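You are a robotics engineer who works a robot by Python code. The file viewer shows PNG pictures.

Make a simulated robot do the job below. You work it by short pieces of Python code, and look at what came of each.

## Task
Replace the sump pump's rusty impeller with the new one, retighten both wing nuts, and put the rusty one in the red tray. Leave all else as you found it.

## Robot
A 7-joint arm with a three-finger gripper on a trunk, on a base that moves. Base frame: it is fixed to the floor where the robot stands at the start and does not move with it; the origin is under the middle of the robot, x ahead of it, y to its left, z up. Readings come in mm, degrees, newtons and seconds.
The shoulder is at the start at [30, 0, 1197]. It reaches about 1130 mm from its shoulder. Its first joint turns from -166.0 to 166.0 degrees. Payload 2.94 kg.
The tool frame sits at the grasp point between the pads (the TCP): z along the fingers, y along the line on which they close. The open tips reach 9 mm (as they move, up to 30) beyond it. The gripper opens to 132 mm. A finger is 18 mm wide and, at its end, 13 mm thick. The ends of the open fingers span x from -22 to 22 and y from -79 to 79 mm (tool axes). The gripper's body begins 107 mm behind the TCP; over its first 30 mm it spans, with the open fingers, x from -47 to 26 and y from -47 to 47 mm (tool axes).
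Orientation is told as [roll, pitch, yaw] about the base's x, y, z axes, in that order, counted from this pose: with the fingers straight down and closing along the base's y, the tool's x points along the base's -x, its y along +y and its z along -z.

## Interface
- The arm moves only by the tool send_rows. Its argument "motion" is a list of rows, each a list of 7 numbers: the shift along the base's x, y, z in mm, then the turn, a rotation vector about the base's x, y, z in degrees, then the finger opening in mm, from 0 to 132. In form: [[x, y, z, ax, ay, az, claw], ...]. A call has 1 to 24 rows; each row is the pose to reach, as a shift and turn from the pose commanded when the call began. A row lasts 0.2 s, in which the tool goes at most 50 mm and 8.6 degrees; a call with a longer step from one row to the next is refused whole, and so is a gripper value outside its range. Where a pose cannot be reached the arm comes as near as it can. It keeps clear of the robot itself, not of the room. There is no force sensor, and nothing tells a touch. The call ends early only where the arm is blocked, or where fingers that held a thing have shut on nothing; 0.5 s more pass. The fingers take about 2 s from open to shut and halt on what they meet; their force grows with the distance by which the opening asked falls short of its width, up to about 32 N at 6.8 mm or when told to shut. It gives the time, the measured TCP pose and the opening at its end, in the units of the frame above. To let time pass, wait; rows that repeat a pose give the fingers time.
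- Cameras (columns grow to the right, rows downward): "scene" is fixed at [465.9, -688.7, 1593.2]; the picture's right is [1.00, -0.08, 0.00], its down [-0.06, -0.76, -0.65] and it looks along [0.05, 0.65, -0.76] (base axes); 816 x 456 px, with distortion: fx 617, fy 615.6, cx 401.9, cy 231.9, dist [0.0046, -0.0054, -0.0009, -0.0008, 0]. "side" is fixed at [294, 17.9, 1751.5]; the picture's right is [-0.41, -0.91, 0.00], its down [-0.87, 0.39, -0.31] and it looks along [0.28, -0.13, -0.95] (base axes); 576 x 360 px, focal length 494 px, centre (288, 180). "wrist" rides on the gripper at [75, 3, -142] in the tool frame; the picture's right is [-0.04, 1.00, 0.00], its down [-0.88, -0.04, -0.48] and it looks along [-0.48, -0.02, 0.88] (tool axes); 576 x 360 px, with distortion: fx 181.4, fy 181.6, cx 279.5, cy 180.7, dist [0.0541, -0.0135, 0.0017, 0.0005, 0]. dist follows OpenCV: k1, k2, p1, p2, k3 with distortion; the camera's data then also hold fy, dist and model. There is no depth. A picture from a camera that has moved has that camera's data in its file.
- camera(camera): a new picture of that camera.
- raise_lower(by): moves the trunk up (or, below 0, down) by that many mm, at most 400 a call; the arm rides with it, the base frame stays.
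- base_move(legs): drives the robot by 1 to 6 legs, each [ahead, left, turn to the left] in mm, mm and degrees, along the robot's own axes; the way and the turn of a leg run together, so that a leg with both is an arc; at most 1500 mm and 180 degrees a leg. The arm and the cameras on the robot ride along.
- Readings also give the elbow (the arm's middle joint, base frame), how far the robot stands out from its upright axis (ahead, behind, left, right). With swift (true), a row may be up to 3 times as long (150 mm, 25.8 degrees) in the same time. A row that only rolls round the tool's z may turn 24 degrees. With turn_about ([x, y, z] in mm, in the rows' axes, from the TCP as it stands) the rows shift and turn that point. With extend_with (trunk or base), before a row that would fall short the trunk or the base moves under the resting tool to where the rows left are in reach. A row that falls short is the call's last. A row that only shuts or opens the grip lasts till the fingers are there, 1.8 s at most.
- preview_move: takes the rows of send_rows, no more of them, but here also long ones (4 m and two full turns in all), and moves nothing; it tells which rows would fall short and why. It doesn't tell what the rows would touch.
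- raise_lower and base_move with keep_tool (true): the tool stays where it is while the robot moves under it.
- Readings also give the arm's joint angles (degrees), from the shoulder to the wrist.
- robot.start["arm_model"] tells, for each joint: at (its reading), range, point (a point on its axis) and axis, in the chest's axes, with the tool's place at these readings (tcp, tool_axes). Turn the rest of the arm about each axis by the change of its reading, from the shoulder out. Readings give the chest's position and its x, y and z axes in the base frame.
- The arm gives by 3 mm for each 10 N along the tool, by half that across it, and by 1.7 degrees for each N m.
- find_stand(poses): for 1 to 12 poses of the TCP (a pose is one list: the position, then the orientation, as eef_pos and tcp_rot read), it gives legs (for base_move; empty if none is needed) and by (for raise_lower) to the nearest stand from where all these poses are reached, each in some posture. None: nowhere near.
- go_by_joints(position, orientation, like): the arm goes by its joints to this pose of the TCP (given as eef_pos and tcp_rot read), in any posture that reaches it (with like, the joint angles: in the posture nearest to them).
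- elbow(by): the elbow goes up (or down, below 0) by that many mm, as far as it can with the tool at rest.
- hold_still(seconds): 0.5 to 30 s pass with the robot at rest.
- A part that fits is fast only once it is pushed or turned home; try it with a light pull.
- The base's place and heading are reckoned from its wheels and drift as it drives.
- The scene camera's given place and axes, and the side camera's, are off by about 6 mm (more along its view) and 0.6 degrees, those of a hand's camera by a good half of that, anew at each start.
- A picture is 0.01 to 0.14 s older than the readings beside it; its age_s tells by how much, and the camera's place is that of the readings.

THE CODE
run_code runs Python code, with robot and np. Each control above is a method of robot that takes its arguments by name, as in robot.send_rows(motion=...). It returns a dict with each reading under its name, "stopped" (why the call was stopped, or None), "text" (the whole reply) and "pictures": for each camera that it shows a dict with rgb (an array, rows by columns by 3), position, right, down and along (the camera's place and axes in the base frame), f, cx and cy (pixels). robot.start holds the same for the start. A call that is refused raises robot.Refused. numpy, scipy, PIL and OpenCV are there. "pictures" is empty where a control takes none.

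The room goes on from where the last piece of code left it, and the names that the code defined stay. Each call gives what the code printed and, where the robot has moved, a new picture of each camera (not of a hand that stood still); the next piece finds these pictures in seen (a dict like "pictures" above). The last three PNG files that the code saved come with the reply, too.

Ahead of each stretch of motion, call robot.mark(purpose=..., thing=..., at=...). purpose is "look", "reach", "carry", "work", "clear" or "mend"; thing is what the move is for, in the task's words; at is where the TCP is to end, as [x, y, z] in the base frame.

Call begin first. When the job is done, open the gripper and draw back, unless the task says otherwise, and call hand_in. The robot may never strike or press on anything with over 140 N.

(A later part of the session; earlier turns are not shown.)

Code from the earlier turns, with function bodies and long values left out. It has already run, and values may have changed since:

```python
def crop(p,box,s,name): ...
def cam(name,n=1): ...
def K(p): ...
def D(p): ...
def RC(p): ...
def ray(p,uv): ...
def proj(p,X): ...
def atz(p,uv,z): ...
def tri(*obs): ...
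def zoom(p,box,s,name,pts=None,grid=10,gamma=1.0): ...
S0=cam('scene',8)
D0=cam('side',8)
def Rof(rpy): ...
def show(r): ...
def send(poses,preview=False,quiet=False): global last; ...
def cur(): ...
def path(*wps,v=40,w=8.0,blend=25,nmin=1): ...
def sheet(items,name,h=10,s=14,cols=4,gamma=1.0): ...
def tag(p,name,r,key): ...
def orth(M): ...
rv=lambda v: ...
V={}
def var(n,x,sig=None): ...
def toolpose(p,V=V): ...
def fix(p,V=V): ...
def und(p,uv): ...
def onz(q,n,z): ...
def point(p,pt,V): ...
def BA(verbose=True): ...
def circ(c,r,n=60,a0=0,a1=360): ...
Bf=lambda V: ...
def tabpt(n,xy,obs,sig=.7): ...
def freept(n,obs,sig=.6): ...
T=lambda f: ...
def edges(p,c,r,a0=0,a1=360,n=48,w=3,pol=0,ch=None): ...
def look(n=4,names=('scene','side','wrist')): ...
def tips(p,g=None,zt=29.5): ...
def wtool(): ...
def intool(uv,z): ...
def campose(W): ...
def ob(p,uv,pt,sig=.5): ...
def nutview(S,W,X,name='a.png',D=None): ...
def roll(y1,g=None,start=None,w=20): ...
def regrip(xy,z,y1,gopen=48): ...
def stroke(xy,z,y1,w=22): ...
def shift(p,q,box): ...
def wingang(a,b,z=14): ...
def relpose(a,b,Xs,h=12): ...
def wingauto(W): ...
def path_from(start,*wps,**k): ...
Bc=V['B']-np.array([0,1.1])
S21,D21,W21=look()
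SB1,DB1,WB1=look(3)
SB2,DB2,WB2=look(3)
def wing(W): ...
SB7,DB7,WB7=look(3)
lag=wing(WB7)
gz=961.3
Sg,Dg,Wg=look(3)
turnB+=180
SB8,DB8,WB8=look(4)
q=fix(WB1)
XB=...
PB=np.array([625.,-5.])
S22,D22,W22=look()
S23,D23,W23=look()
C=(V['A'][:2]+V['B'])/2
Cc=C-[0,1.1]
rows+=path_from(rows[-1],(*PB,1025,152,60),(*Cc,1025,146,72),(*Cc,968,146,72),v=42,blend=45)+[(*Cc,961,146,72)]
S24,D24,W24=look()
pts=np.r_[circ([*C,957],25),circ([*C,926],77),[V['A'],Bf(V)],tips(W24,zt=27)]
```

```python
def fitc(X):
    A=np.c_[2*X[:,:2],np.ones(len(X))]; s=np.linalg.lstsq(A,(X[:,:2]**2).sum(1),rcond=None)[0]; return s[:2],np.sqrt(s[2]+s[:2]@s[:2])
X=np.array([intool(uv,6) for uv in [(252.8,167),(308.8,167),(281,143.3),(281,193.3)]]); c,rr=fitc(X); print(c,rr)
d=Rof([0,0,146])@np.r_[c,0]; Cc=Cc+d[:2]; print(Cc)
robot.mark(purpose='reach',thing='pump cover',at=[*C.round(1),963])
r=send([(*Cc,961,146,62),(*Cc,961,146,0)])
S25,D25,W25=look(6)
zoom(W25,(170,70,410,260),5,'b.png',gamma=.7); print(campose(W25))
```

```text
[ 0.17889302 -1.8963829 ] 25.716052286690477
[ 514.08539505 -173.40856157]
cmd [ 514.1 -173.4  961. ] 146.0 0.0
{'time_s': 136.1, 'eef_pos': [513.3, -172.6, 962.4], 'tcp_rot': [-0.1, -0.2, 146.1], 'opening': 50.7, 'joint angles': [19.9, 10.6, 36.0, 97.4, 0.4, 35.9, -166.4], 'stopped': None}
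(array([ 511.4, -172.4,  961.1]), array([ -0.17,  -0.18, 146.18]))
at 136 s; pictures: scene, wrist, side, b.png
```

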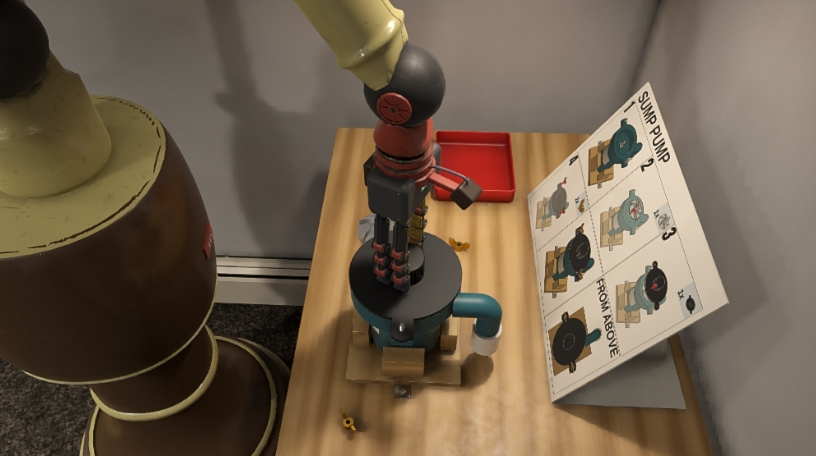

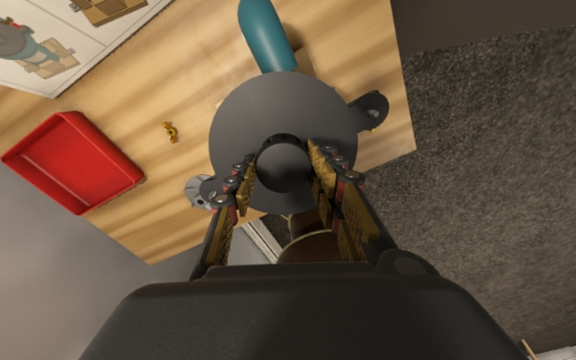

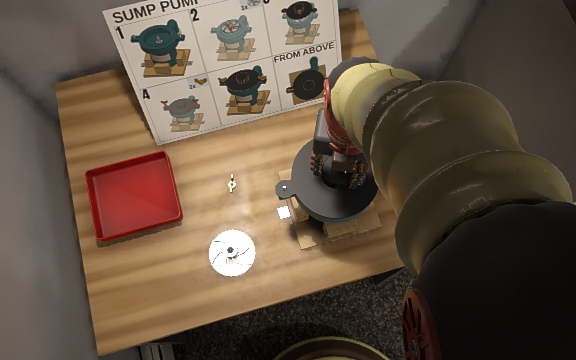

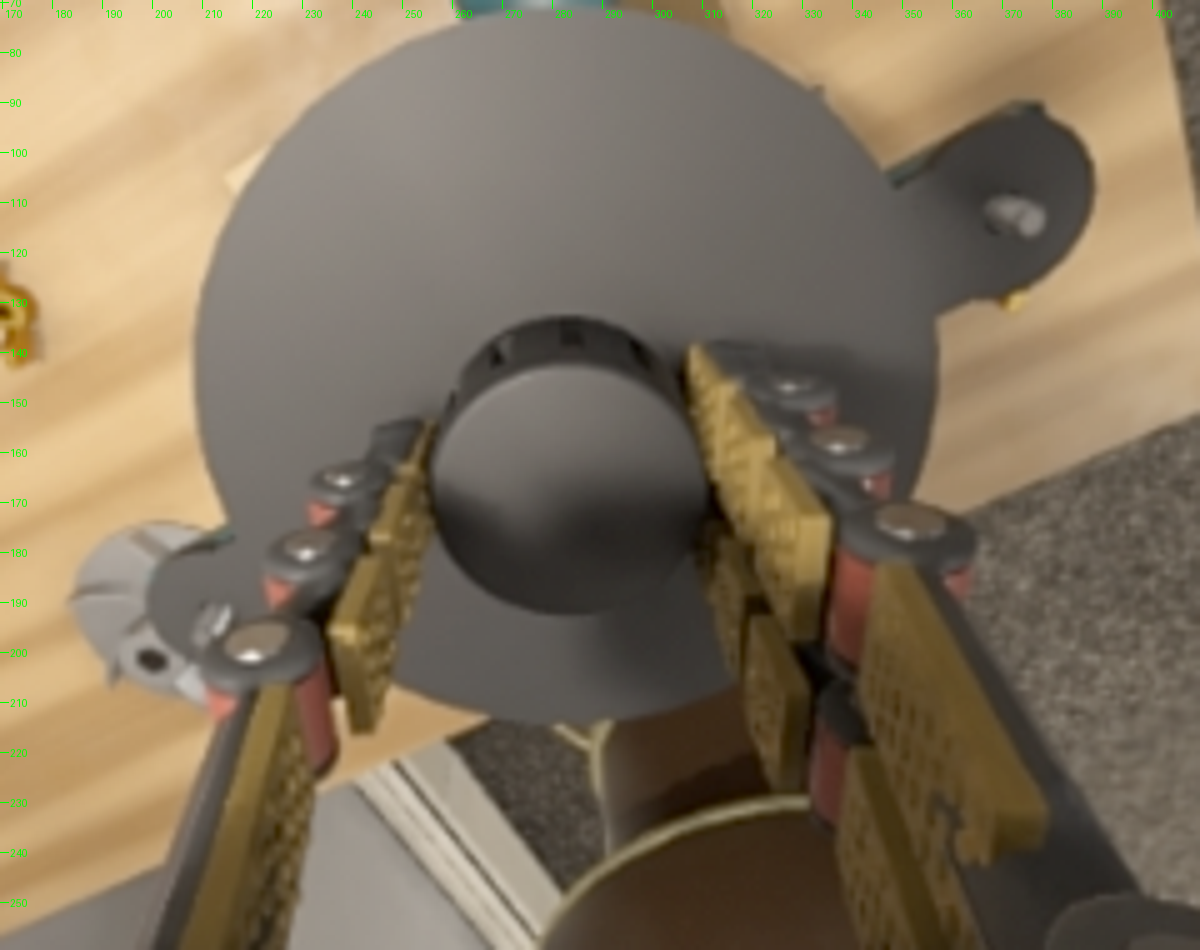

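```python
PC=np.array([505.,222.])
robot.mark(purpose='carry',thing='pump cover',at=[505,222,801])
r=send([(*Cc,965,146,0),(*Cc,973,146,0),(*Cc,984,146,0)])
S26,D26,W26=look(6)
zoom(W26,(170,70,410,260),5,'a.png',gamma=.7); zoom(S26,(340,200,470,350),7,'b.png',gamma=.7)
TR=[tri((fix(S0),a),(fix(D0),b))[0] for a,b in [((435.5,130),(96,240)),((508.5,132),(84,171)),((515,190.5),(164,149)),((434.5,188),(180,216.5))]]; print(TR,np.mean(TR,0))
```

```text
cmd [ 514.1 -173.4  984. ] 146.0 0.0
{'time_s': 137.2, 'eef_pos': [512.8, -173.0, 986.3], 'tcp_rot': [-0.1, -0.2, 146.1], 'opening': 50.7, 'joint angles': [19.9, 8.9, 34.8, 97.8, 0.3, 38.6, -166.2], 'stopped': None}
[array([615.4, 280.6, 794.9]), array([761.2, 260.2, 795.6]), array([740.4,  95.5, 794.5]), array([593.1, 115.1, 794.6])] [677.525 187.85  794.9  ]
at 137 s; pictures: scene, wrist, side, a.png, b.png
```

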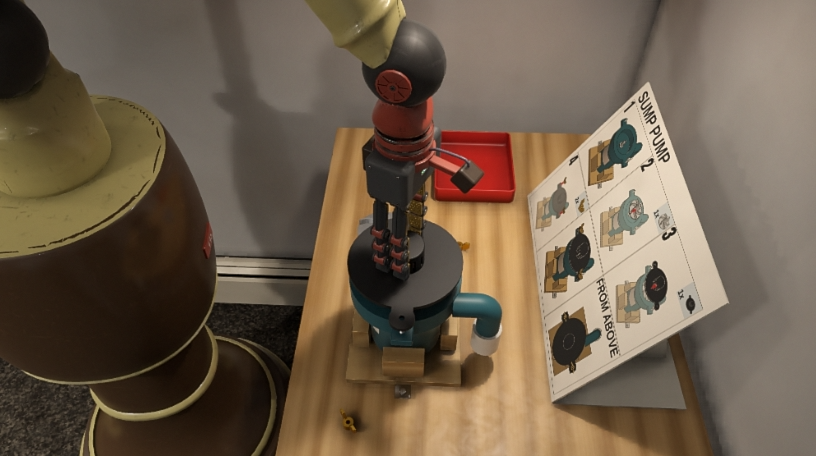

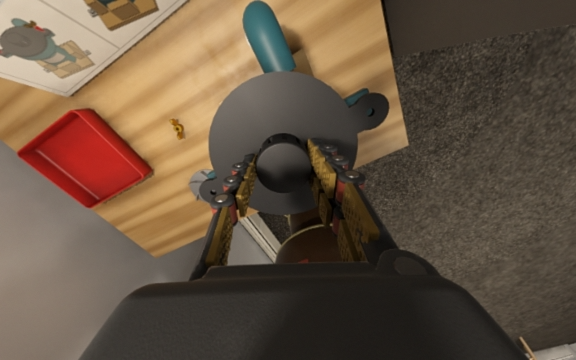

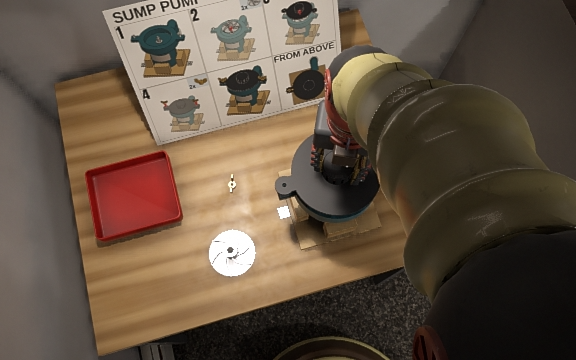

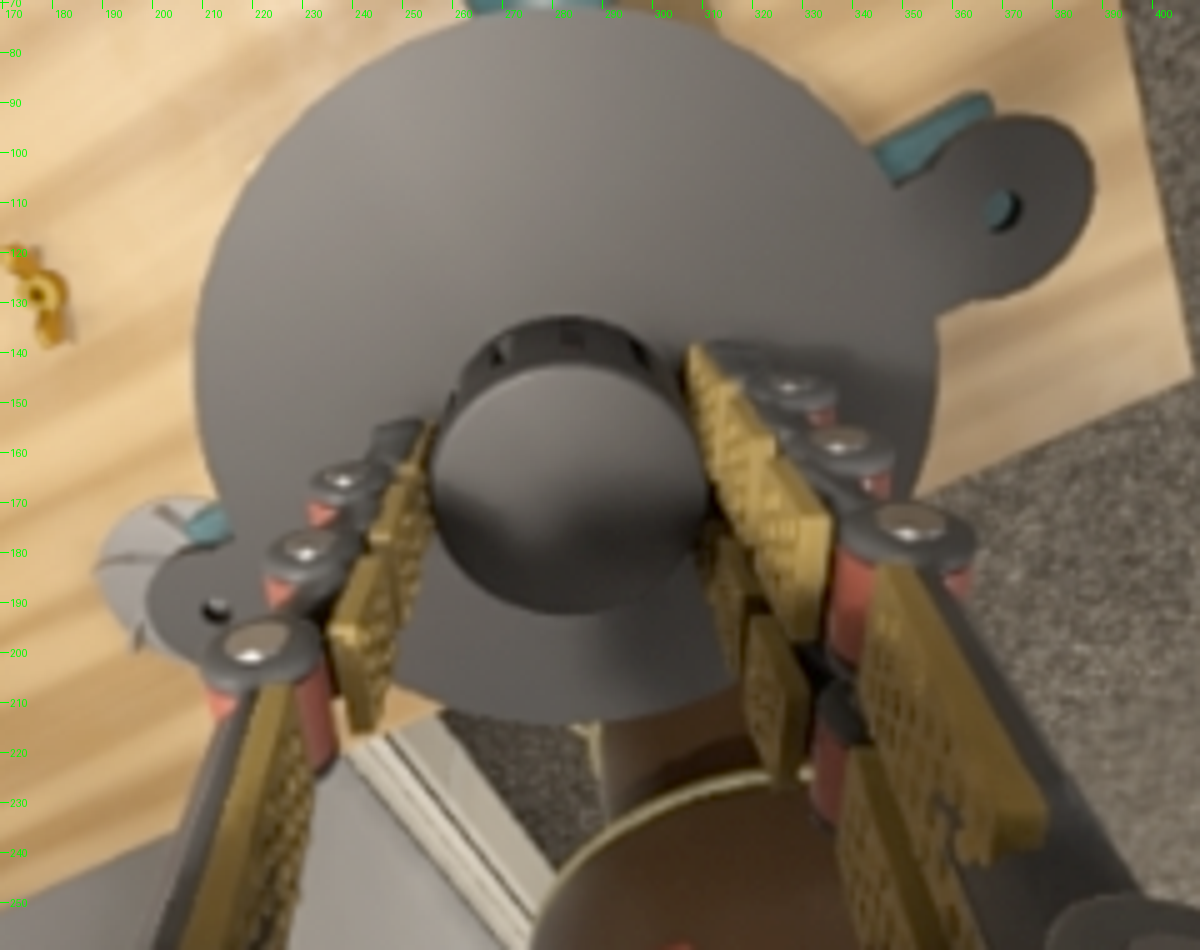

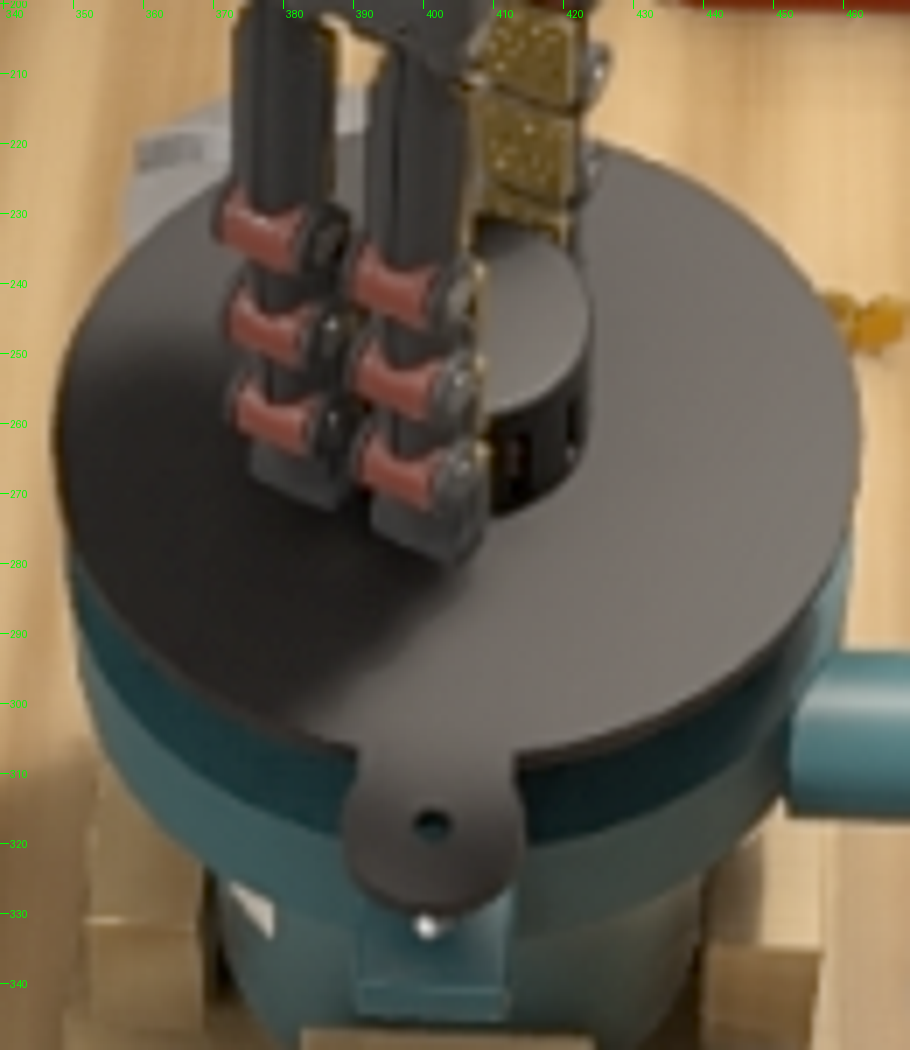

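```python
rows=path((*Cc,1015,146,0),(507,130,1005,146,0),(*PC,930,146,0),(*PC,815,146,0),v=38,blend=40)+[(*PC,806,146,0),(*PC,801,146,0),(*PC,798,146,0)]
print(np.array(rows).round()); send(rows,preview=True)
r=send(rows)
S27,D27,W27=look(8); print(campose(W27))
zoom(S27,(340,200,470,350),7,'a.png',gamma=.7); zoom(D27,(270,120,410,230),8,'b.png',gamma=.7); zoom(S27,(330,110,450,215),8,'c.png',gamma=.7)
```

```text
[[ 514. -173. 1002.  146.    0.]
 [ 513. -140. 1014.  146.    0.]
 [ 512. -104. 1013.  146.    0.]
 [ 512.  -67. 1011.  146.    0.]
 [ 511.  -30. 1010.  146.    0.]
 [ 510.    7. 1009.  146.    0.]
 [ 509.   43. 1008.  146.    0.]
 [ 508.   80. 1007.  146.    0.]
 [ 507.  117. 1003.  146.    0.]
 [ 507.  150.  988.  146.    0.]
 [ 506.  179.  965.  146.    0.]
 [ 505.  206.  940.  146.    0.]
 [ 505.  220.  907.  146.    0.]
 [ 505.  222.  870.  146.    0.]
 [ 505.  222.  833.  146.    0.]
 [ 505.  222.  815.  146.    0.]
 [ 505.  222.  806.  146.    0.]
 [ 505.  222.  801.  146.    0.]
 [ 505.  222.  798.  146.    0.]]
every row is in reach
cmd [505. 222. 798.] 146.0 0.0
{'time_s': 141.5, 'eef_pos': [504.4, 223.5, 802.2], 'tcp_rot': [-0.2, -0.1, 146.1], 'opening': 50.7, 'joint angles': [-25.1, 26.8, 42.4, 88.6, 0.6, 21.8, -121.5], 'stopped': None}
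(array([504.2, 224.6, 802.1]), array([-2.4000e-01,  4.0000e-02,  1.4611e+02]))
at 141 s; pictures: scene, wrist, side, a.png, b.png, c.png
```

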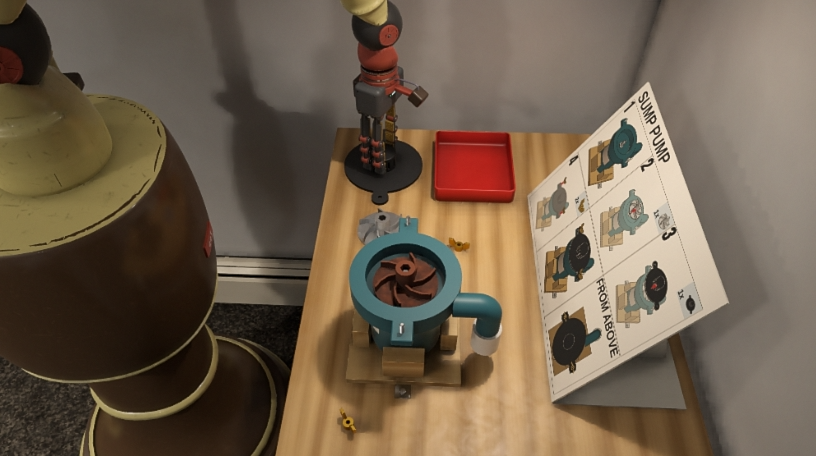

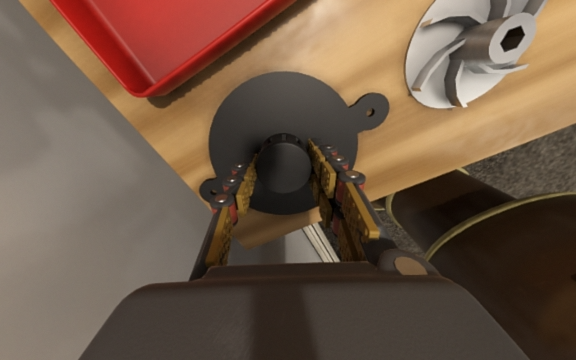

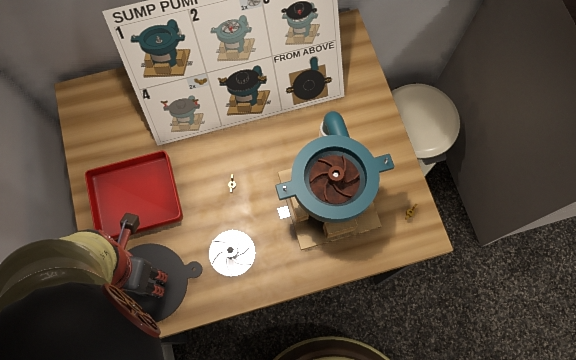

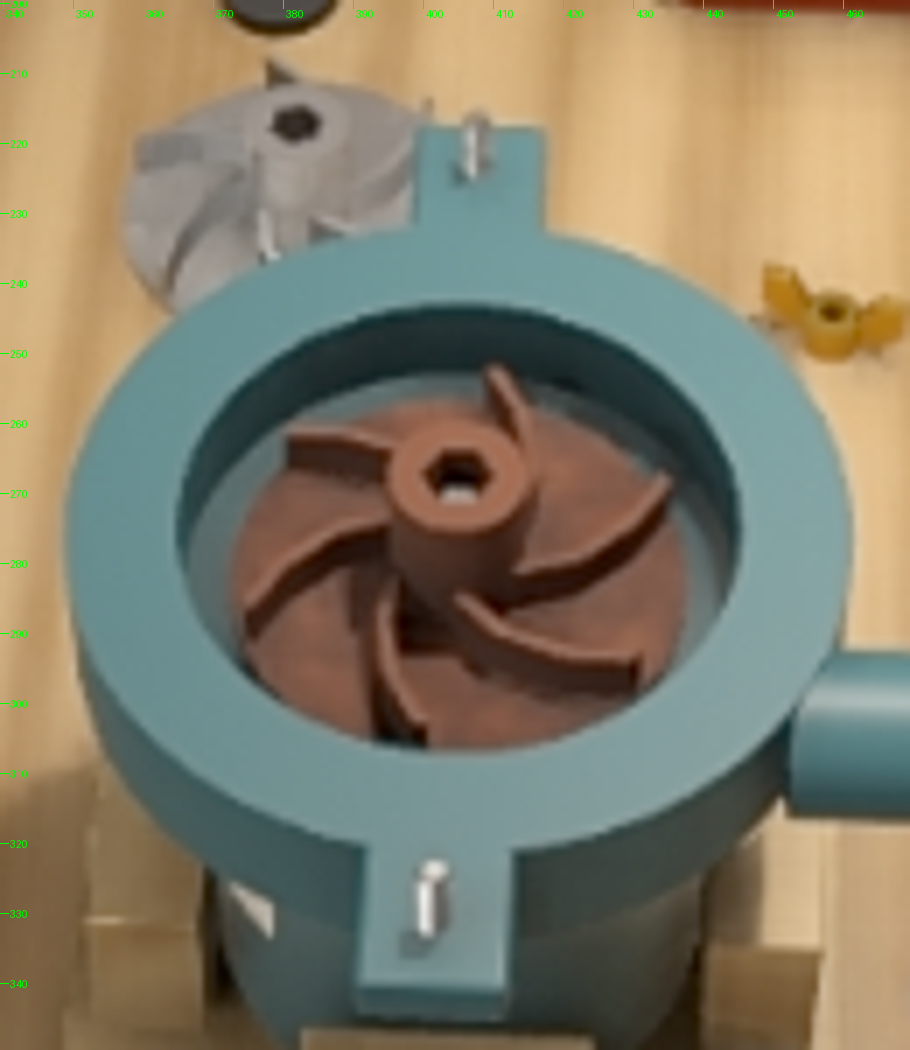

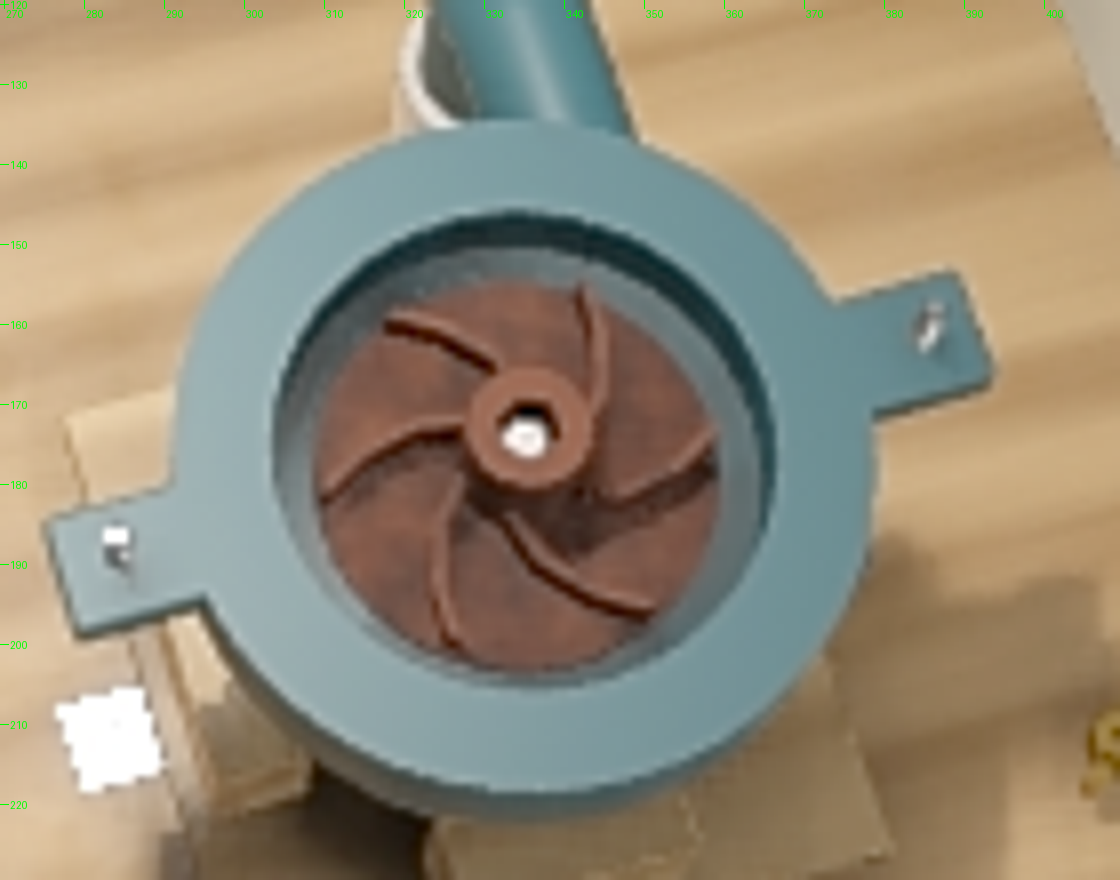

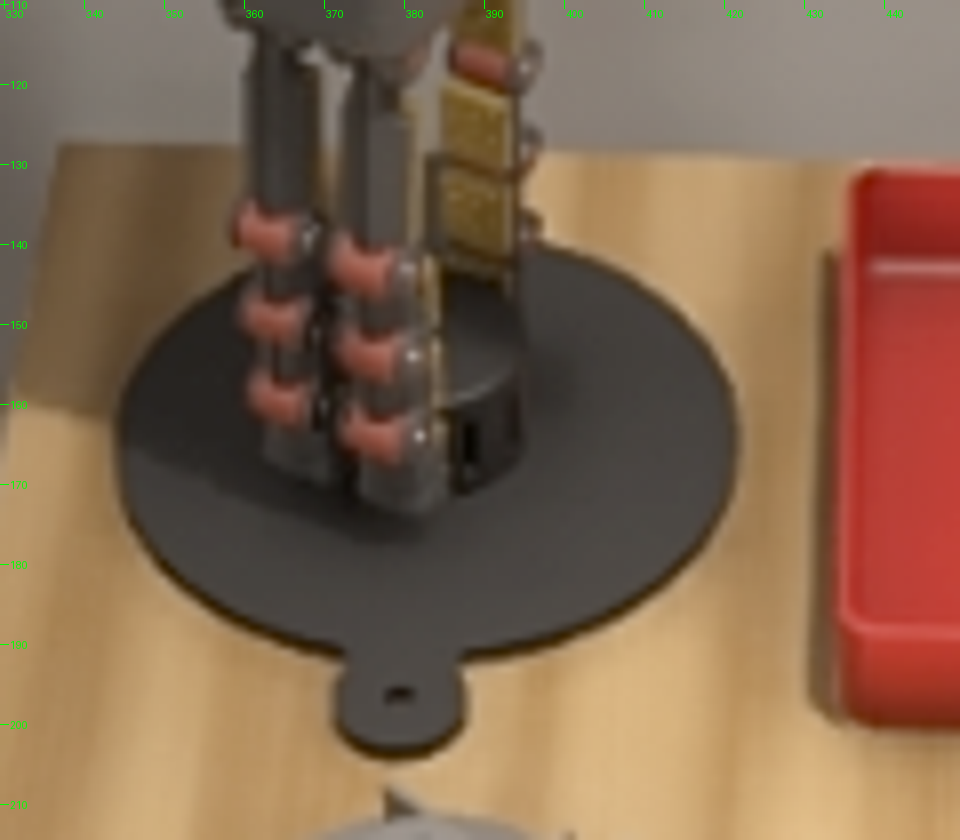

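```python
print('old hub',tri((fix(S27),(404.8,267.3)),(fix(D27),(335.6,172.9))),'shaft',tri((fix(S27),(405,272)),(fix(D27),(335,174.2))))
print('vane inner',tri((fix(S27),(405.5,284.8)),(fix(D27),(343.5,181))),'outer',tri((fix(S27),(430.8,294)),(fix(D27),(358.3,173.8))))
zoom(W27,(395,0,576,120),7,'a.png',gamma=.8,pts=proj(fix(W27),np.r_[circ(V['bore'],13.5,30),[V['bore']],circ([*V['bore'][:2],763],46)]))
zoom(S27,(368,245,442,312),15,'b.png',gamma=.7,grid=5)
zoom(W21,(200,0,285,85),12,'c.png',gamma=1.5,grid=5)
```

```text
old hub (array([ 512.6, -173.4,  933.1]), [0.1, 0.1]) shaft (array([ 513.1, -173.8,  923.2]), [0.3, 0.3])
vane inner (array([ 506.5, -185.2,  906.1]), [6.3, 6.3]) outer (array([ 522.8, -212.7,  912.8]), [22.4, 22.4])
at 141 s; pictures: a.png, b.png, c.png
```

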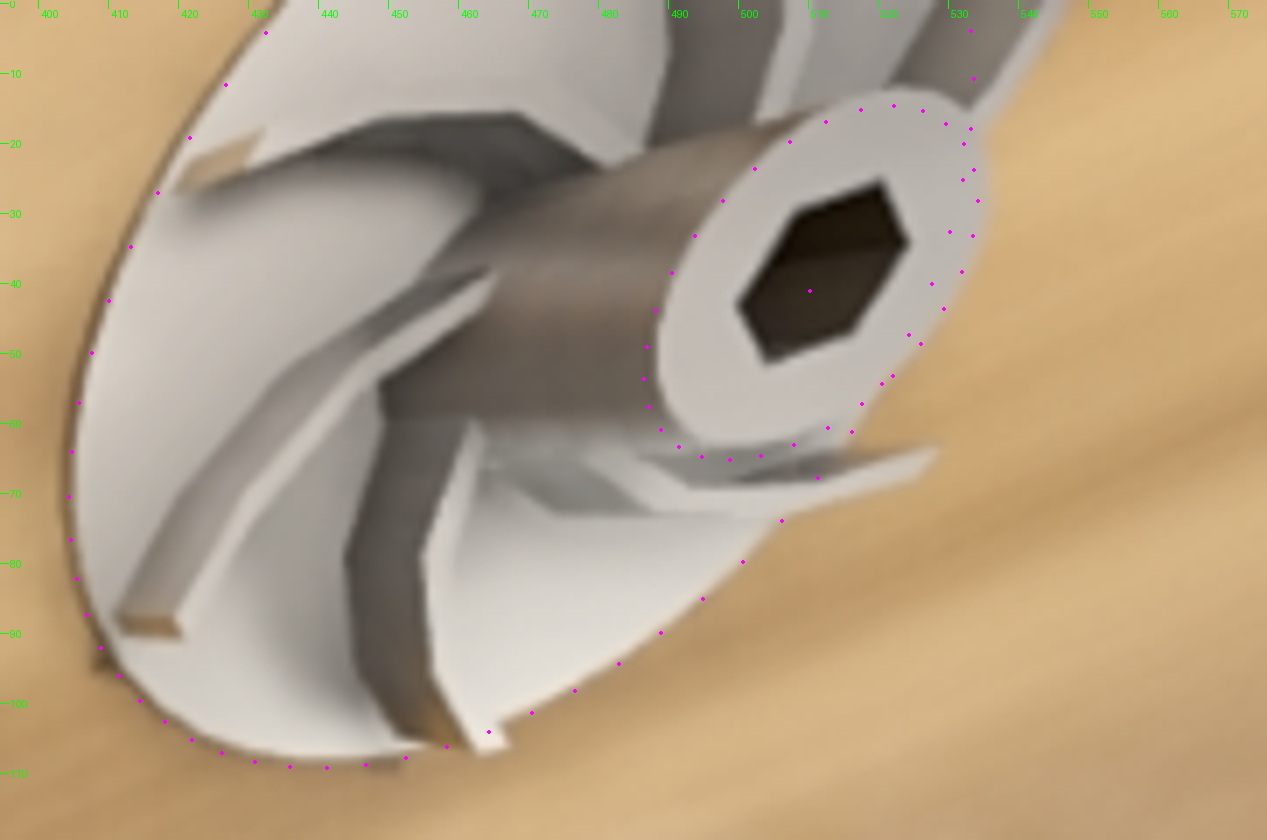

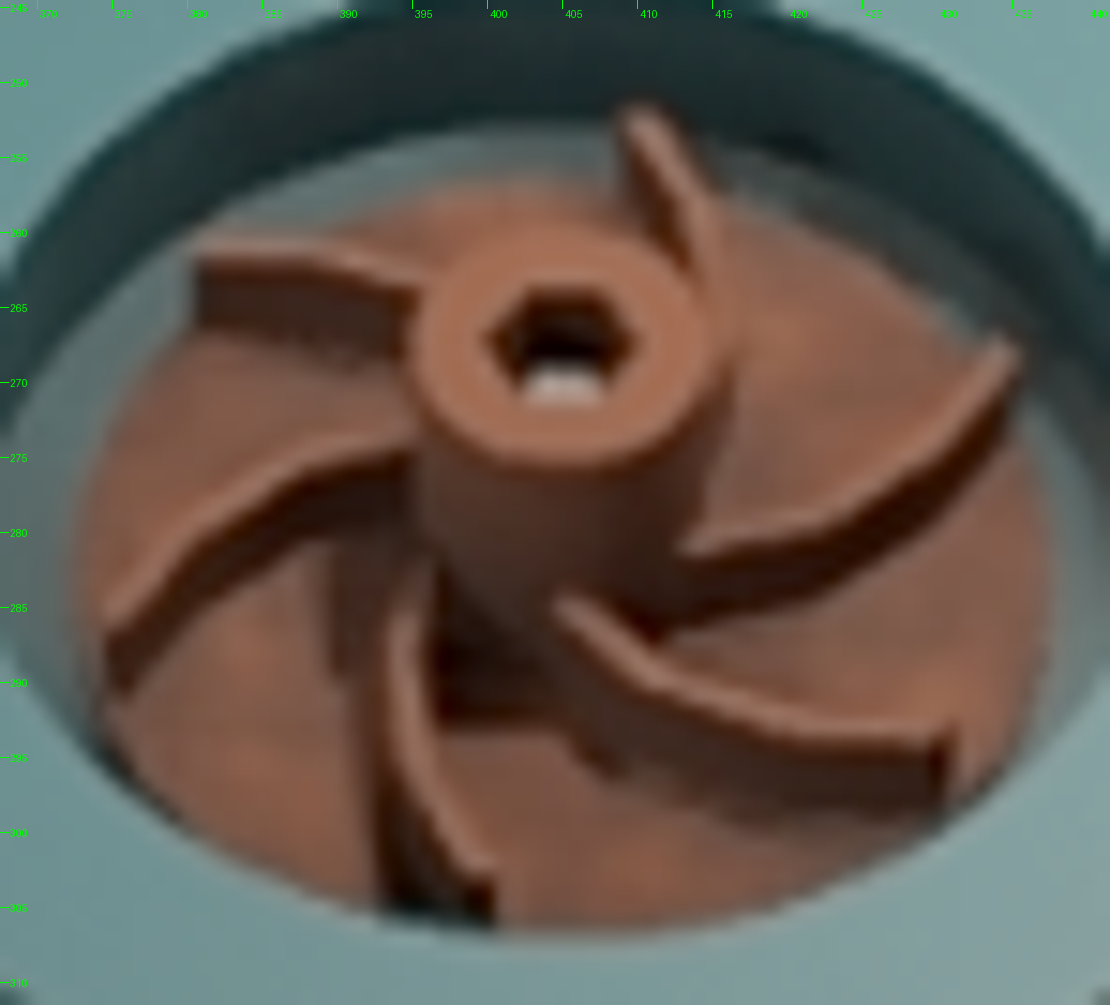

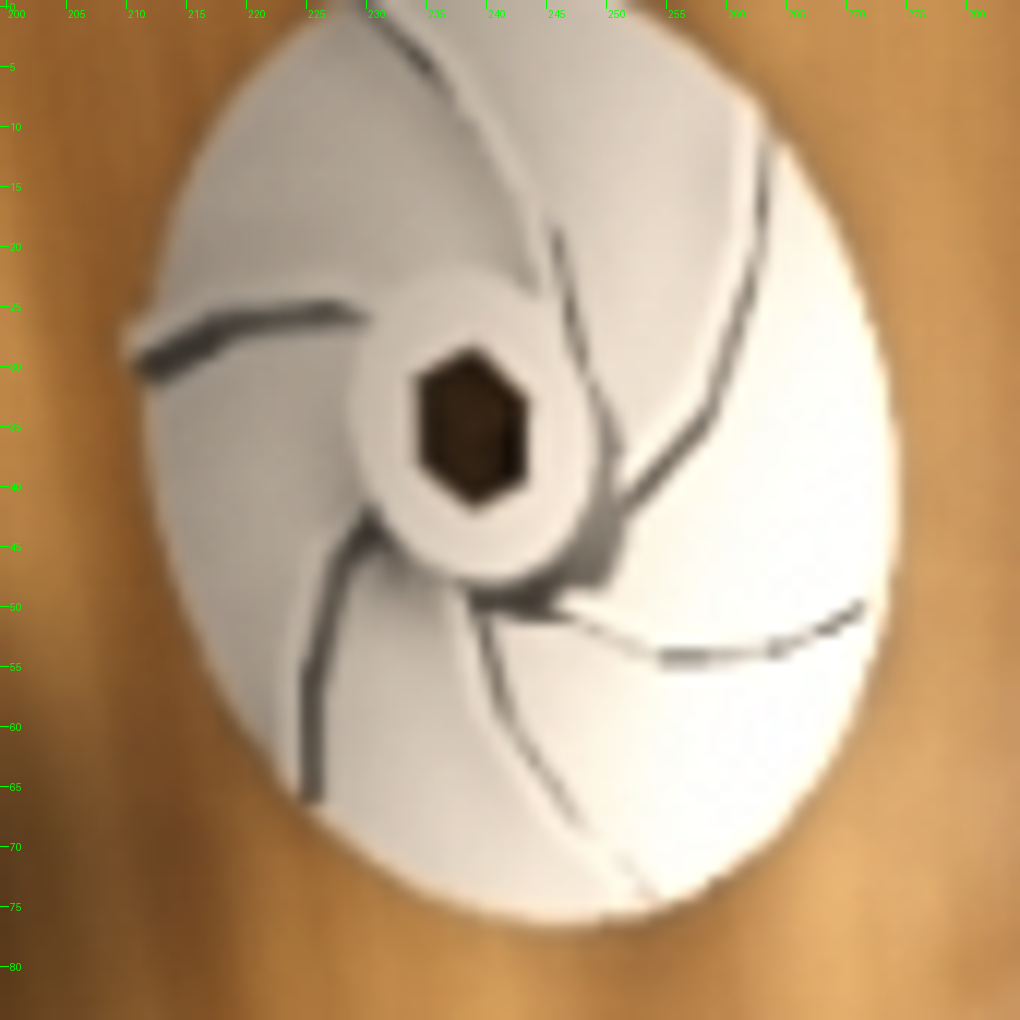

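```python
hx27=[(520.5,25),(524.5,34),(516.3,47),(504,51.8),(499.6,43),(507.8,29.8)]
hx21=[(239,28),(243.5,32.5),(243.5,39.3),(239,42),(234.5,37.8),(234.2,31)]
ob(W27,(512.0,38.6),'bore',.5); ob(W21,(238.95,35.2),'bore',.3); ob(W25,(199.9,201.3),'bore',.4); ob(W25,(375,114.2),'A',.5)
freept('old',[(S27,(404.8,267.3)),(D27,(335.6,172.9))],.3)
BA(0); print({k:V[k].round(1) for k in ['A','B','bore','old','ztab']})
def ang6(X,c=None):
    X=np.array(X); c=X.mean(0) if c is None else c; z=(X[:,0]-c[0])+1j*(X[:,1]-c[1])
    return 'angle',round(np.degrees(np.angle(((z/abs(z))**6).mean()))/6%60,1),'r',abs(z).round(1),'each',(np.degrees(np.angle(z))%60).round(1),'c',np.round(c,1)
zb=V['bore'][2]
print('new hex',ang6([atz(fix(W27),u,zb) for u in hx27]));print('new hex',ang6([atz(fix(W21),u,zb) for u in hx21]))
print('old hex',ang6([atz(fix(S27),u,V['old'][2]) for u in [(399.8,267.2),(402.6,263.6),(407.4,263.7),(409.9,267.5),(407.2,271.3),(402.3,271.2)]]))
ot=[(380.6,261.2),(410.2,251.8),(434.7,267.5),(430.6,293.3),(399.6,302.6),(375.2,286.2)]
for z in (908,910,912): print('old vanes',ang6([atz(fix(S27),u,z) for u in ot]))
print([tri((fix(W27),a),(fix(W21),b)) for a,b in [((465,106.7),(210.3,28)),((527,65.5),(223.8,65.3)),((431,19.5),(261.6,7.8))]])
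print('new vanes',ang6([atz(fix(W27),u,zb-22.5) for u in [(419.8,89),(465,106.7),(527,65.5),(431,19.5)]],V['bore']))
print('new vanes',ang6([atz(fix(W21),u,zb-22.5) for u in [(210.3,28),(261.6,7.8),(223.8,65.3),(271.8,51)]],V['bore']))
for z in (770,774,778): print(z,np.linalg.norm(atz(fix(W27),(465,40),z)[:2]-V['bore'][:2]))
```

```text
cost 27.6 240 131
{'A': array([ 500.3, -265.9,  936.3]), 'B': array([526. , -81.8]), 'bore': array([492.4,  49.6, 796. ]), 'old': array([ 512.9, -173.5,  933. ]), 'ztab': array([756.2])}
new hex ('angle', np.float64(13.4), 'r', array([7.1, 7. , 7. , 7.2, 7.1, 7. ]), 'each', array([12.8, 13.9, 13.5, 14. , 12.7, 13.4]), 'c', array([492.4,  49.5, 796. ]))
new hex ('angle', np.float64(12.9), 'r', array([7.3, 6.9, 7. , 7.2, 6.9, 7.1]), 'each', array([12.2, 12.9, 12.2, 13.1, 13.2, 13.5]), 'c', array([492.5,  49.7, 796. ]))
old hex ('angle', np.float64(53.0), 'r', array([6.9, 7.3, 7.3, 6.9, 7.4, 7.4]), 'each', array([51.8, 49.9, 56.5, 53.3, 50. , 56.8]), 'c', array([ 513. , -173.6,  933. ]))
old vanes ('angle', np.float64(15.8), 'r', array([44.6, 45.6, 44.8, 44.9, 44.6, 44.4]), 'each', array([16.4, 15.6, 16. , 15.4, 15.1, 16.6]), 'c', array([ 513.7, -170.5,  908. ]))
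old vanes ('angle', np.float64(15.8), 'r', array([44.5, 45.5, 44.6, 44.8, 44.4, 44.3]), 'each', array([16.4, 15.6, 16. , 15.4, 15.1, 16.6]), 'c', array([ 513.5, -172. ,  910. ]))
old vanes ('angle', np.float64(15.8), 'r', array([44.4, 45.4, 44.5, 44.7, 44.3, 44.2]), 'each', array([16.4, 15.6, 16. , 15.4, 15.1, 16.6]), 'c', array([ 513.4, -173.5,  912. ]))
[(array([452.3,  68.2, 775.4]), [0.3, 0.3]), (array([456.1,  23.8, 774.9]), [0.1, 0.1]), (array([528.6,  75.3, 774.9]), [0.6, 0.6])]
new vanes ('angle', np.float64(35.8), 'r', array([43.9, 45.2, 46.1, 44.1]), 'each', array([35.8, 37.4, 35.9, 34.1]), 'c', array([492.4,  49.6, 796. ]))
new vanes ('angle', np.float64(34.4), 'r', array([44.5, 44.1, 44.7, 45. ]), 'each', array([34.9, 36.5, 35.1, 31.2]), 'c', array([492.4,  49.6, 796. ]))
770 9.575187190517116
774 12.495442638269148
778 15.531517946651482
at 141 s; pictures: none, as the robot has not moved
```

```python
robot.mark(purpose='clear',thing='pump cover',at=[505,222,840])
r=send([(*PC,799,146,70)])
S28,D28,W28=look(); zoom(W28,(170,70,410,260),4,'a.png',gamma=.7)
C=(V['A'][:2]+V['B'])/2; O=(C+V['old'][:2])/2; Oc=O+[.4,-.8]; print(C,O)
robot.mark(purpose='reach',thing='rusty impeller',at=[*O.round(1),946])
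rows=[(*PC,814,146,70),(*PC,845,146,70)]
rows+=path_from(rows[-1],(*PC,900,144,66),(509,20,1015,134,52),(*Oc,1015,125,46),(*Oc,955,125,46),v=44,blend=40)+[(*Oc,944,125,46)]
print(np.array(rows).round())
r=send(rows)
S29,D29,W29=look()
pts=np.r_[circ(V['old'],13.8,30),[V['A'],Bf(V),V['old']],tips(W29,zt=29)]
zoom(W29,(190,70,390,240),6,'b.png',pts=proj(fix(W29),pts),gamma=.7); print(proj(fix(W29),[V['A'],Bf(V),V['old']]))
```

```text
cmd [505. 222. 799.] 146.0 70.0
{'time_s': 142.9, 'eef_pos': [505.4, 223.8, 801.0], 'tcp_rot': [-0.2, -0.1, 146.1], 'opening': 70.3, 'joint angles': [-25.0, 26.7, 42.5, 88.7, 0.5, 21.7, -121.6], 'stopped': None}
[ 513.15192247 -173.82721495] [ 513.02163332 -173.64966215]
[[ 505.  222.  814.  146.   70.]
 [ 505.  222.  845.  146.   70.]
 [ 505.  222.  867.  145.   68.]
 [ 505.  207.  906.  143.   65.]
 [ 506.  170.  929.  141.   62.]
 [ 507.  133.  951.  140.   60.]
 [ 508.   95.  972.  138.   57.]
 [ 508.   57.  994.  136.   55.]
 [ 509.   17. 1010.  134.   52.]
 [ 510.  -26. 1015.  132.   51.]
 [ 511.  -69. 1015.  130.   49.]
 [ 512. -113. 1015.  128.   48.]
 [ 513. -156. 1012.  126.   47.]
 [ 513. -174.  977.  125.   46.]
 [ 513. -174.  955.  125.   46.]
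 [ 513. -174.  944.  125.   46.]]
cmd [ 513.4 -174.4  944. ] 125.0 46.0
{'time_s': 147.3, 'eef_pos': [513.3, -174.7, 947.2], 'tcp_rot': [0.1, 0.0, 125.1], 'opening': 45.9, 'joint angles': [19.9, 12.0, 36.9, 96.7, -0.1, 34.2, -144.9], 'stopped': None}
[[363.16985679  82.97713985]
 [228.45902369 225.85400756]
 [282.24888372 167.74831802]]
at 147 s; pictures: scene, wrist, side, a.png, b.png
```

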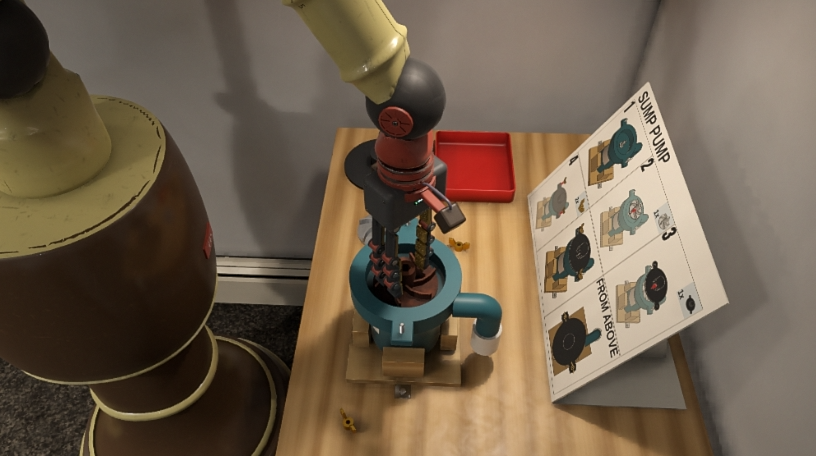

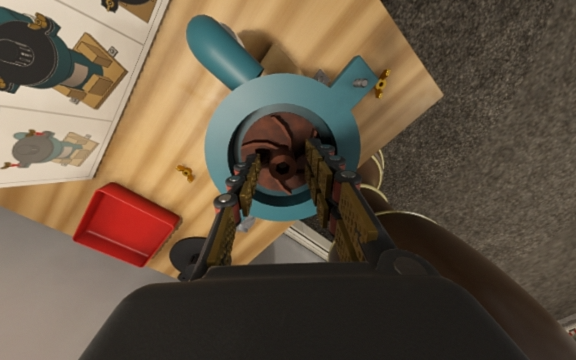

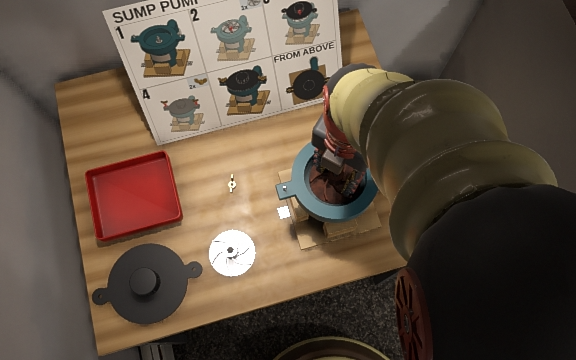

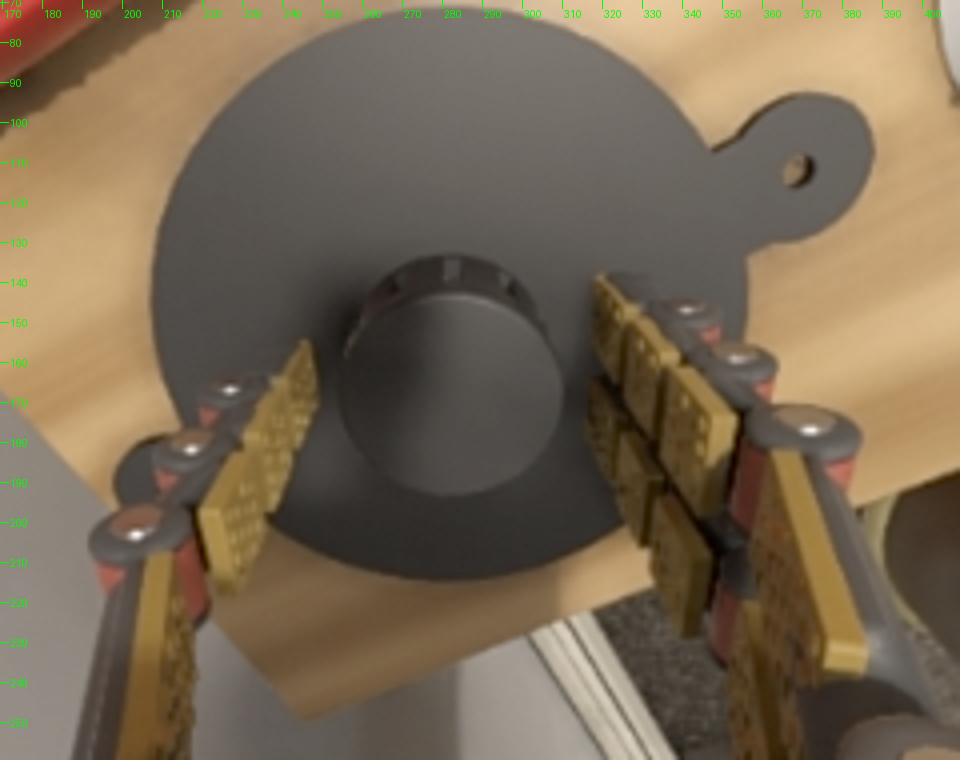

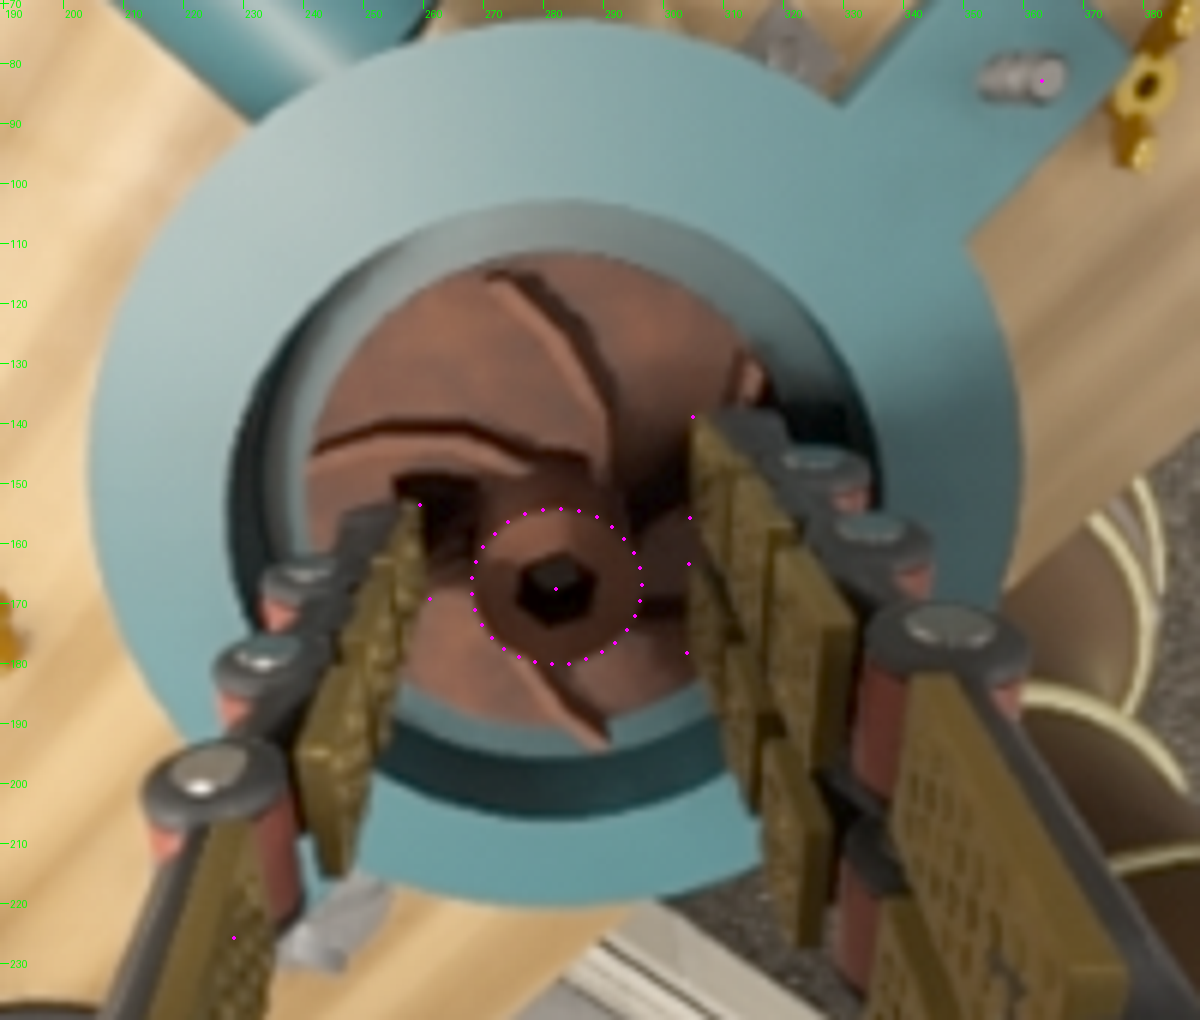

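```python
c=intool((282.3,167.7),13.7); print(c); Oc=Oc+(Rof([0,0,125])@np.r_[c[:2],0])[:2]*.8; print(Oc)
r=send([(*Oc,943.5,125,38),(*Oc,943.5,125,0)])
S30,D30,W30=look(6); zoom(W30,(190,70,390,240),5,'a.png',gamma=.7)
robot.mark(purpose='work',thing='rusty impeller',at=[*O.round(1),979])
r=send([(*Oc,z,125,0) for z in (946.5,951,957,964,971,977)])
S31,D31,W31=look(6); zoom(W31,(190,70,390,240),5,'b.png',gamma=.7); zoom(S31,(340,200,470,350),6,'c.png',gamma=.7)
```

```text
[-0.97588289 -0.34536338 13.7       ]
[ 513.20016267 -173.65167115]
cmd [ 513.2 -173.7  943.5] 125.0 0.0
{'time_s': 148.9, 'eef_pos': [513.7, -172.8, 946.5], 'tcp_rot': [0.1, 0.0, 124.9], 'opening': 24.7, 'joint angles': [19.8, 12.0, 36.9, 96.8, -0.2, 34.3, -144.5], 'stopped': None}
cmd [ 513.2 -173.7  977. ] 125.0 0.0
{'time_s': 150.7, 'eef_pos': [511.3, -173.7, 979.8], 'tcp_rot': [0.2, -0.2, 125.1], 'opening': 0.0, 'joint angles': [19.9, 9.9, 34.0, 98.6, -0.1, 37.4, -144.9], 'stopped': 'stopped in row 6: the held thing left the tool; the commanded pose is now the measured one'}
time_s: 150.7
eef_pos: [511.3, -173.7, 979.8]
tcp_rot: [0.2, -0.2, 125.1]
opening: 0.0
joint angles: [19.9, 9.9, 34.0, 98.6, -0.1, 37.4, -144.9]
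elbow: [239.4, -73.6, 1553.1]
joints allow a turn about the tool's z of: [310.0, -20.0]
trunk travel left (down, up): [-264.0, 276.0]
robot x, y, heading: [1.6, 2.0, 0.2]
stands out: [576.0, 270.0, 270.0, 270.0]
chest position: [4.3, 0.7, 1199.4]
chest axes: [[1.0, 0.0, -0.0041], [0.0, 1.0, 0.0004], [0.0041, -0.0004, 1.0]]
stopped in row 6: the held thing left the tool; the commanded pose is now the measured one
at 151 s; pictures: scene, wrist, side, a.png, b.png, c.png
```

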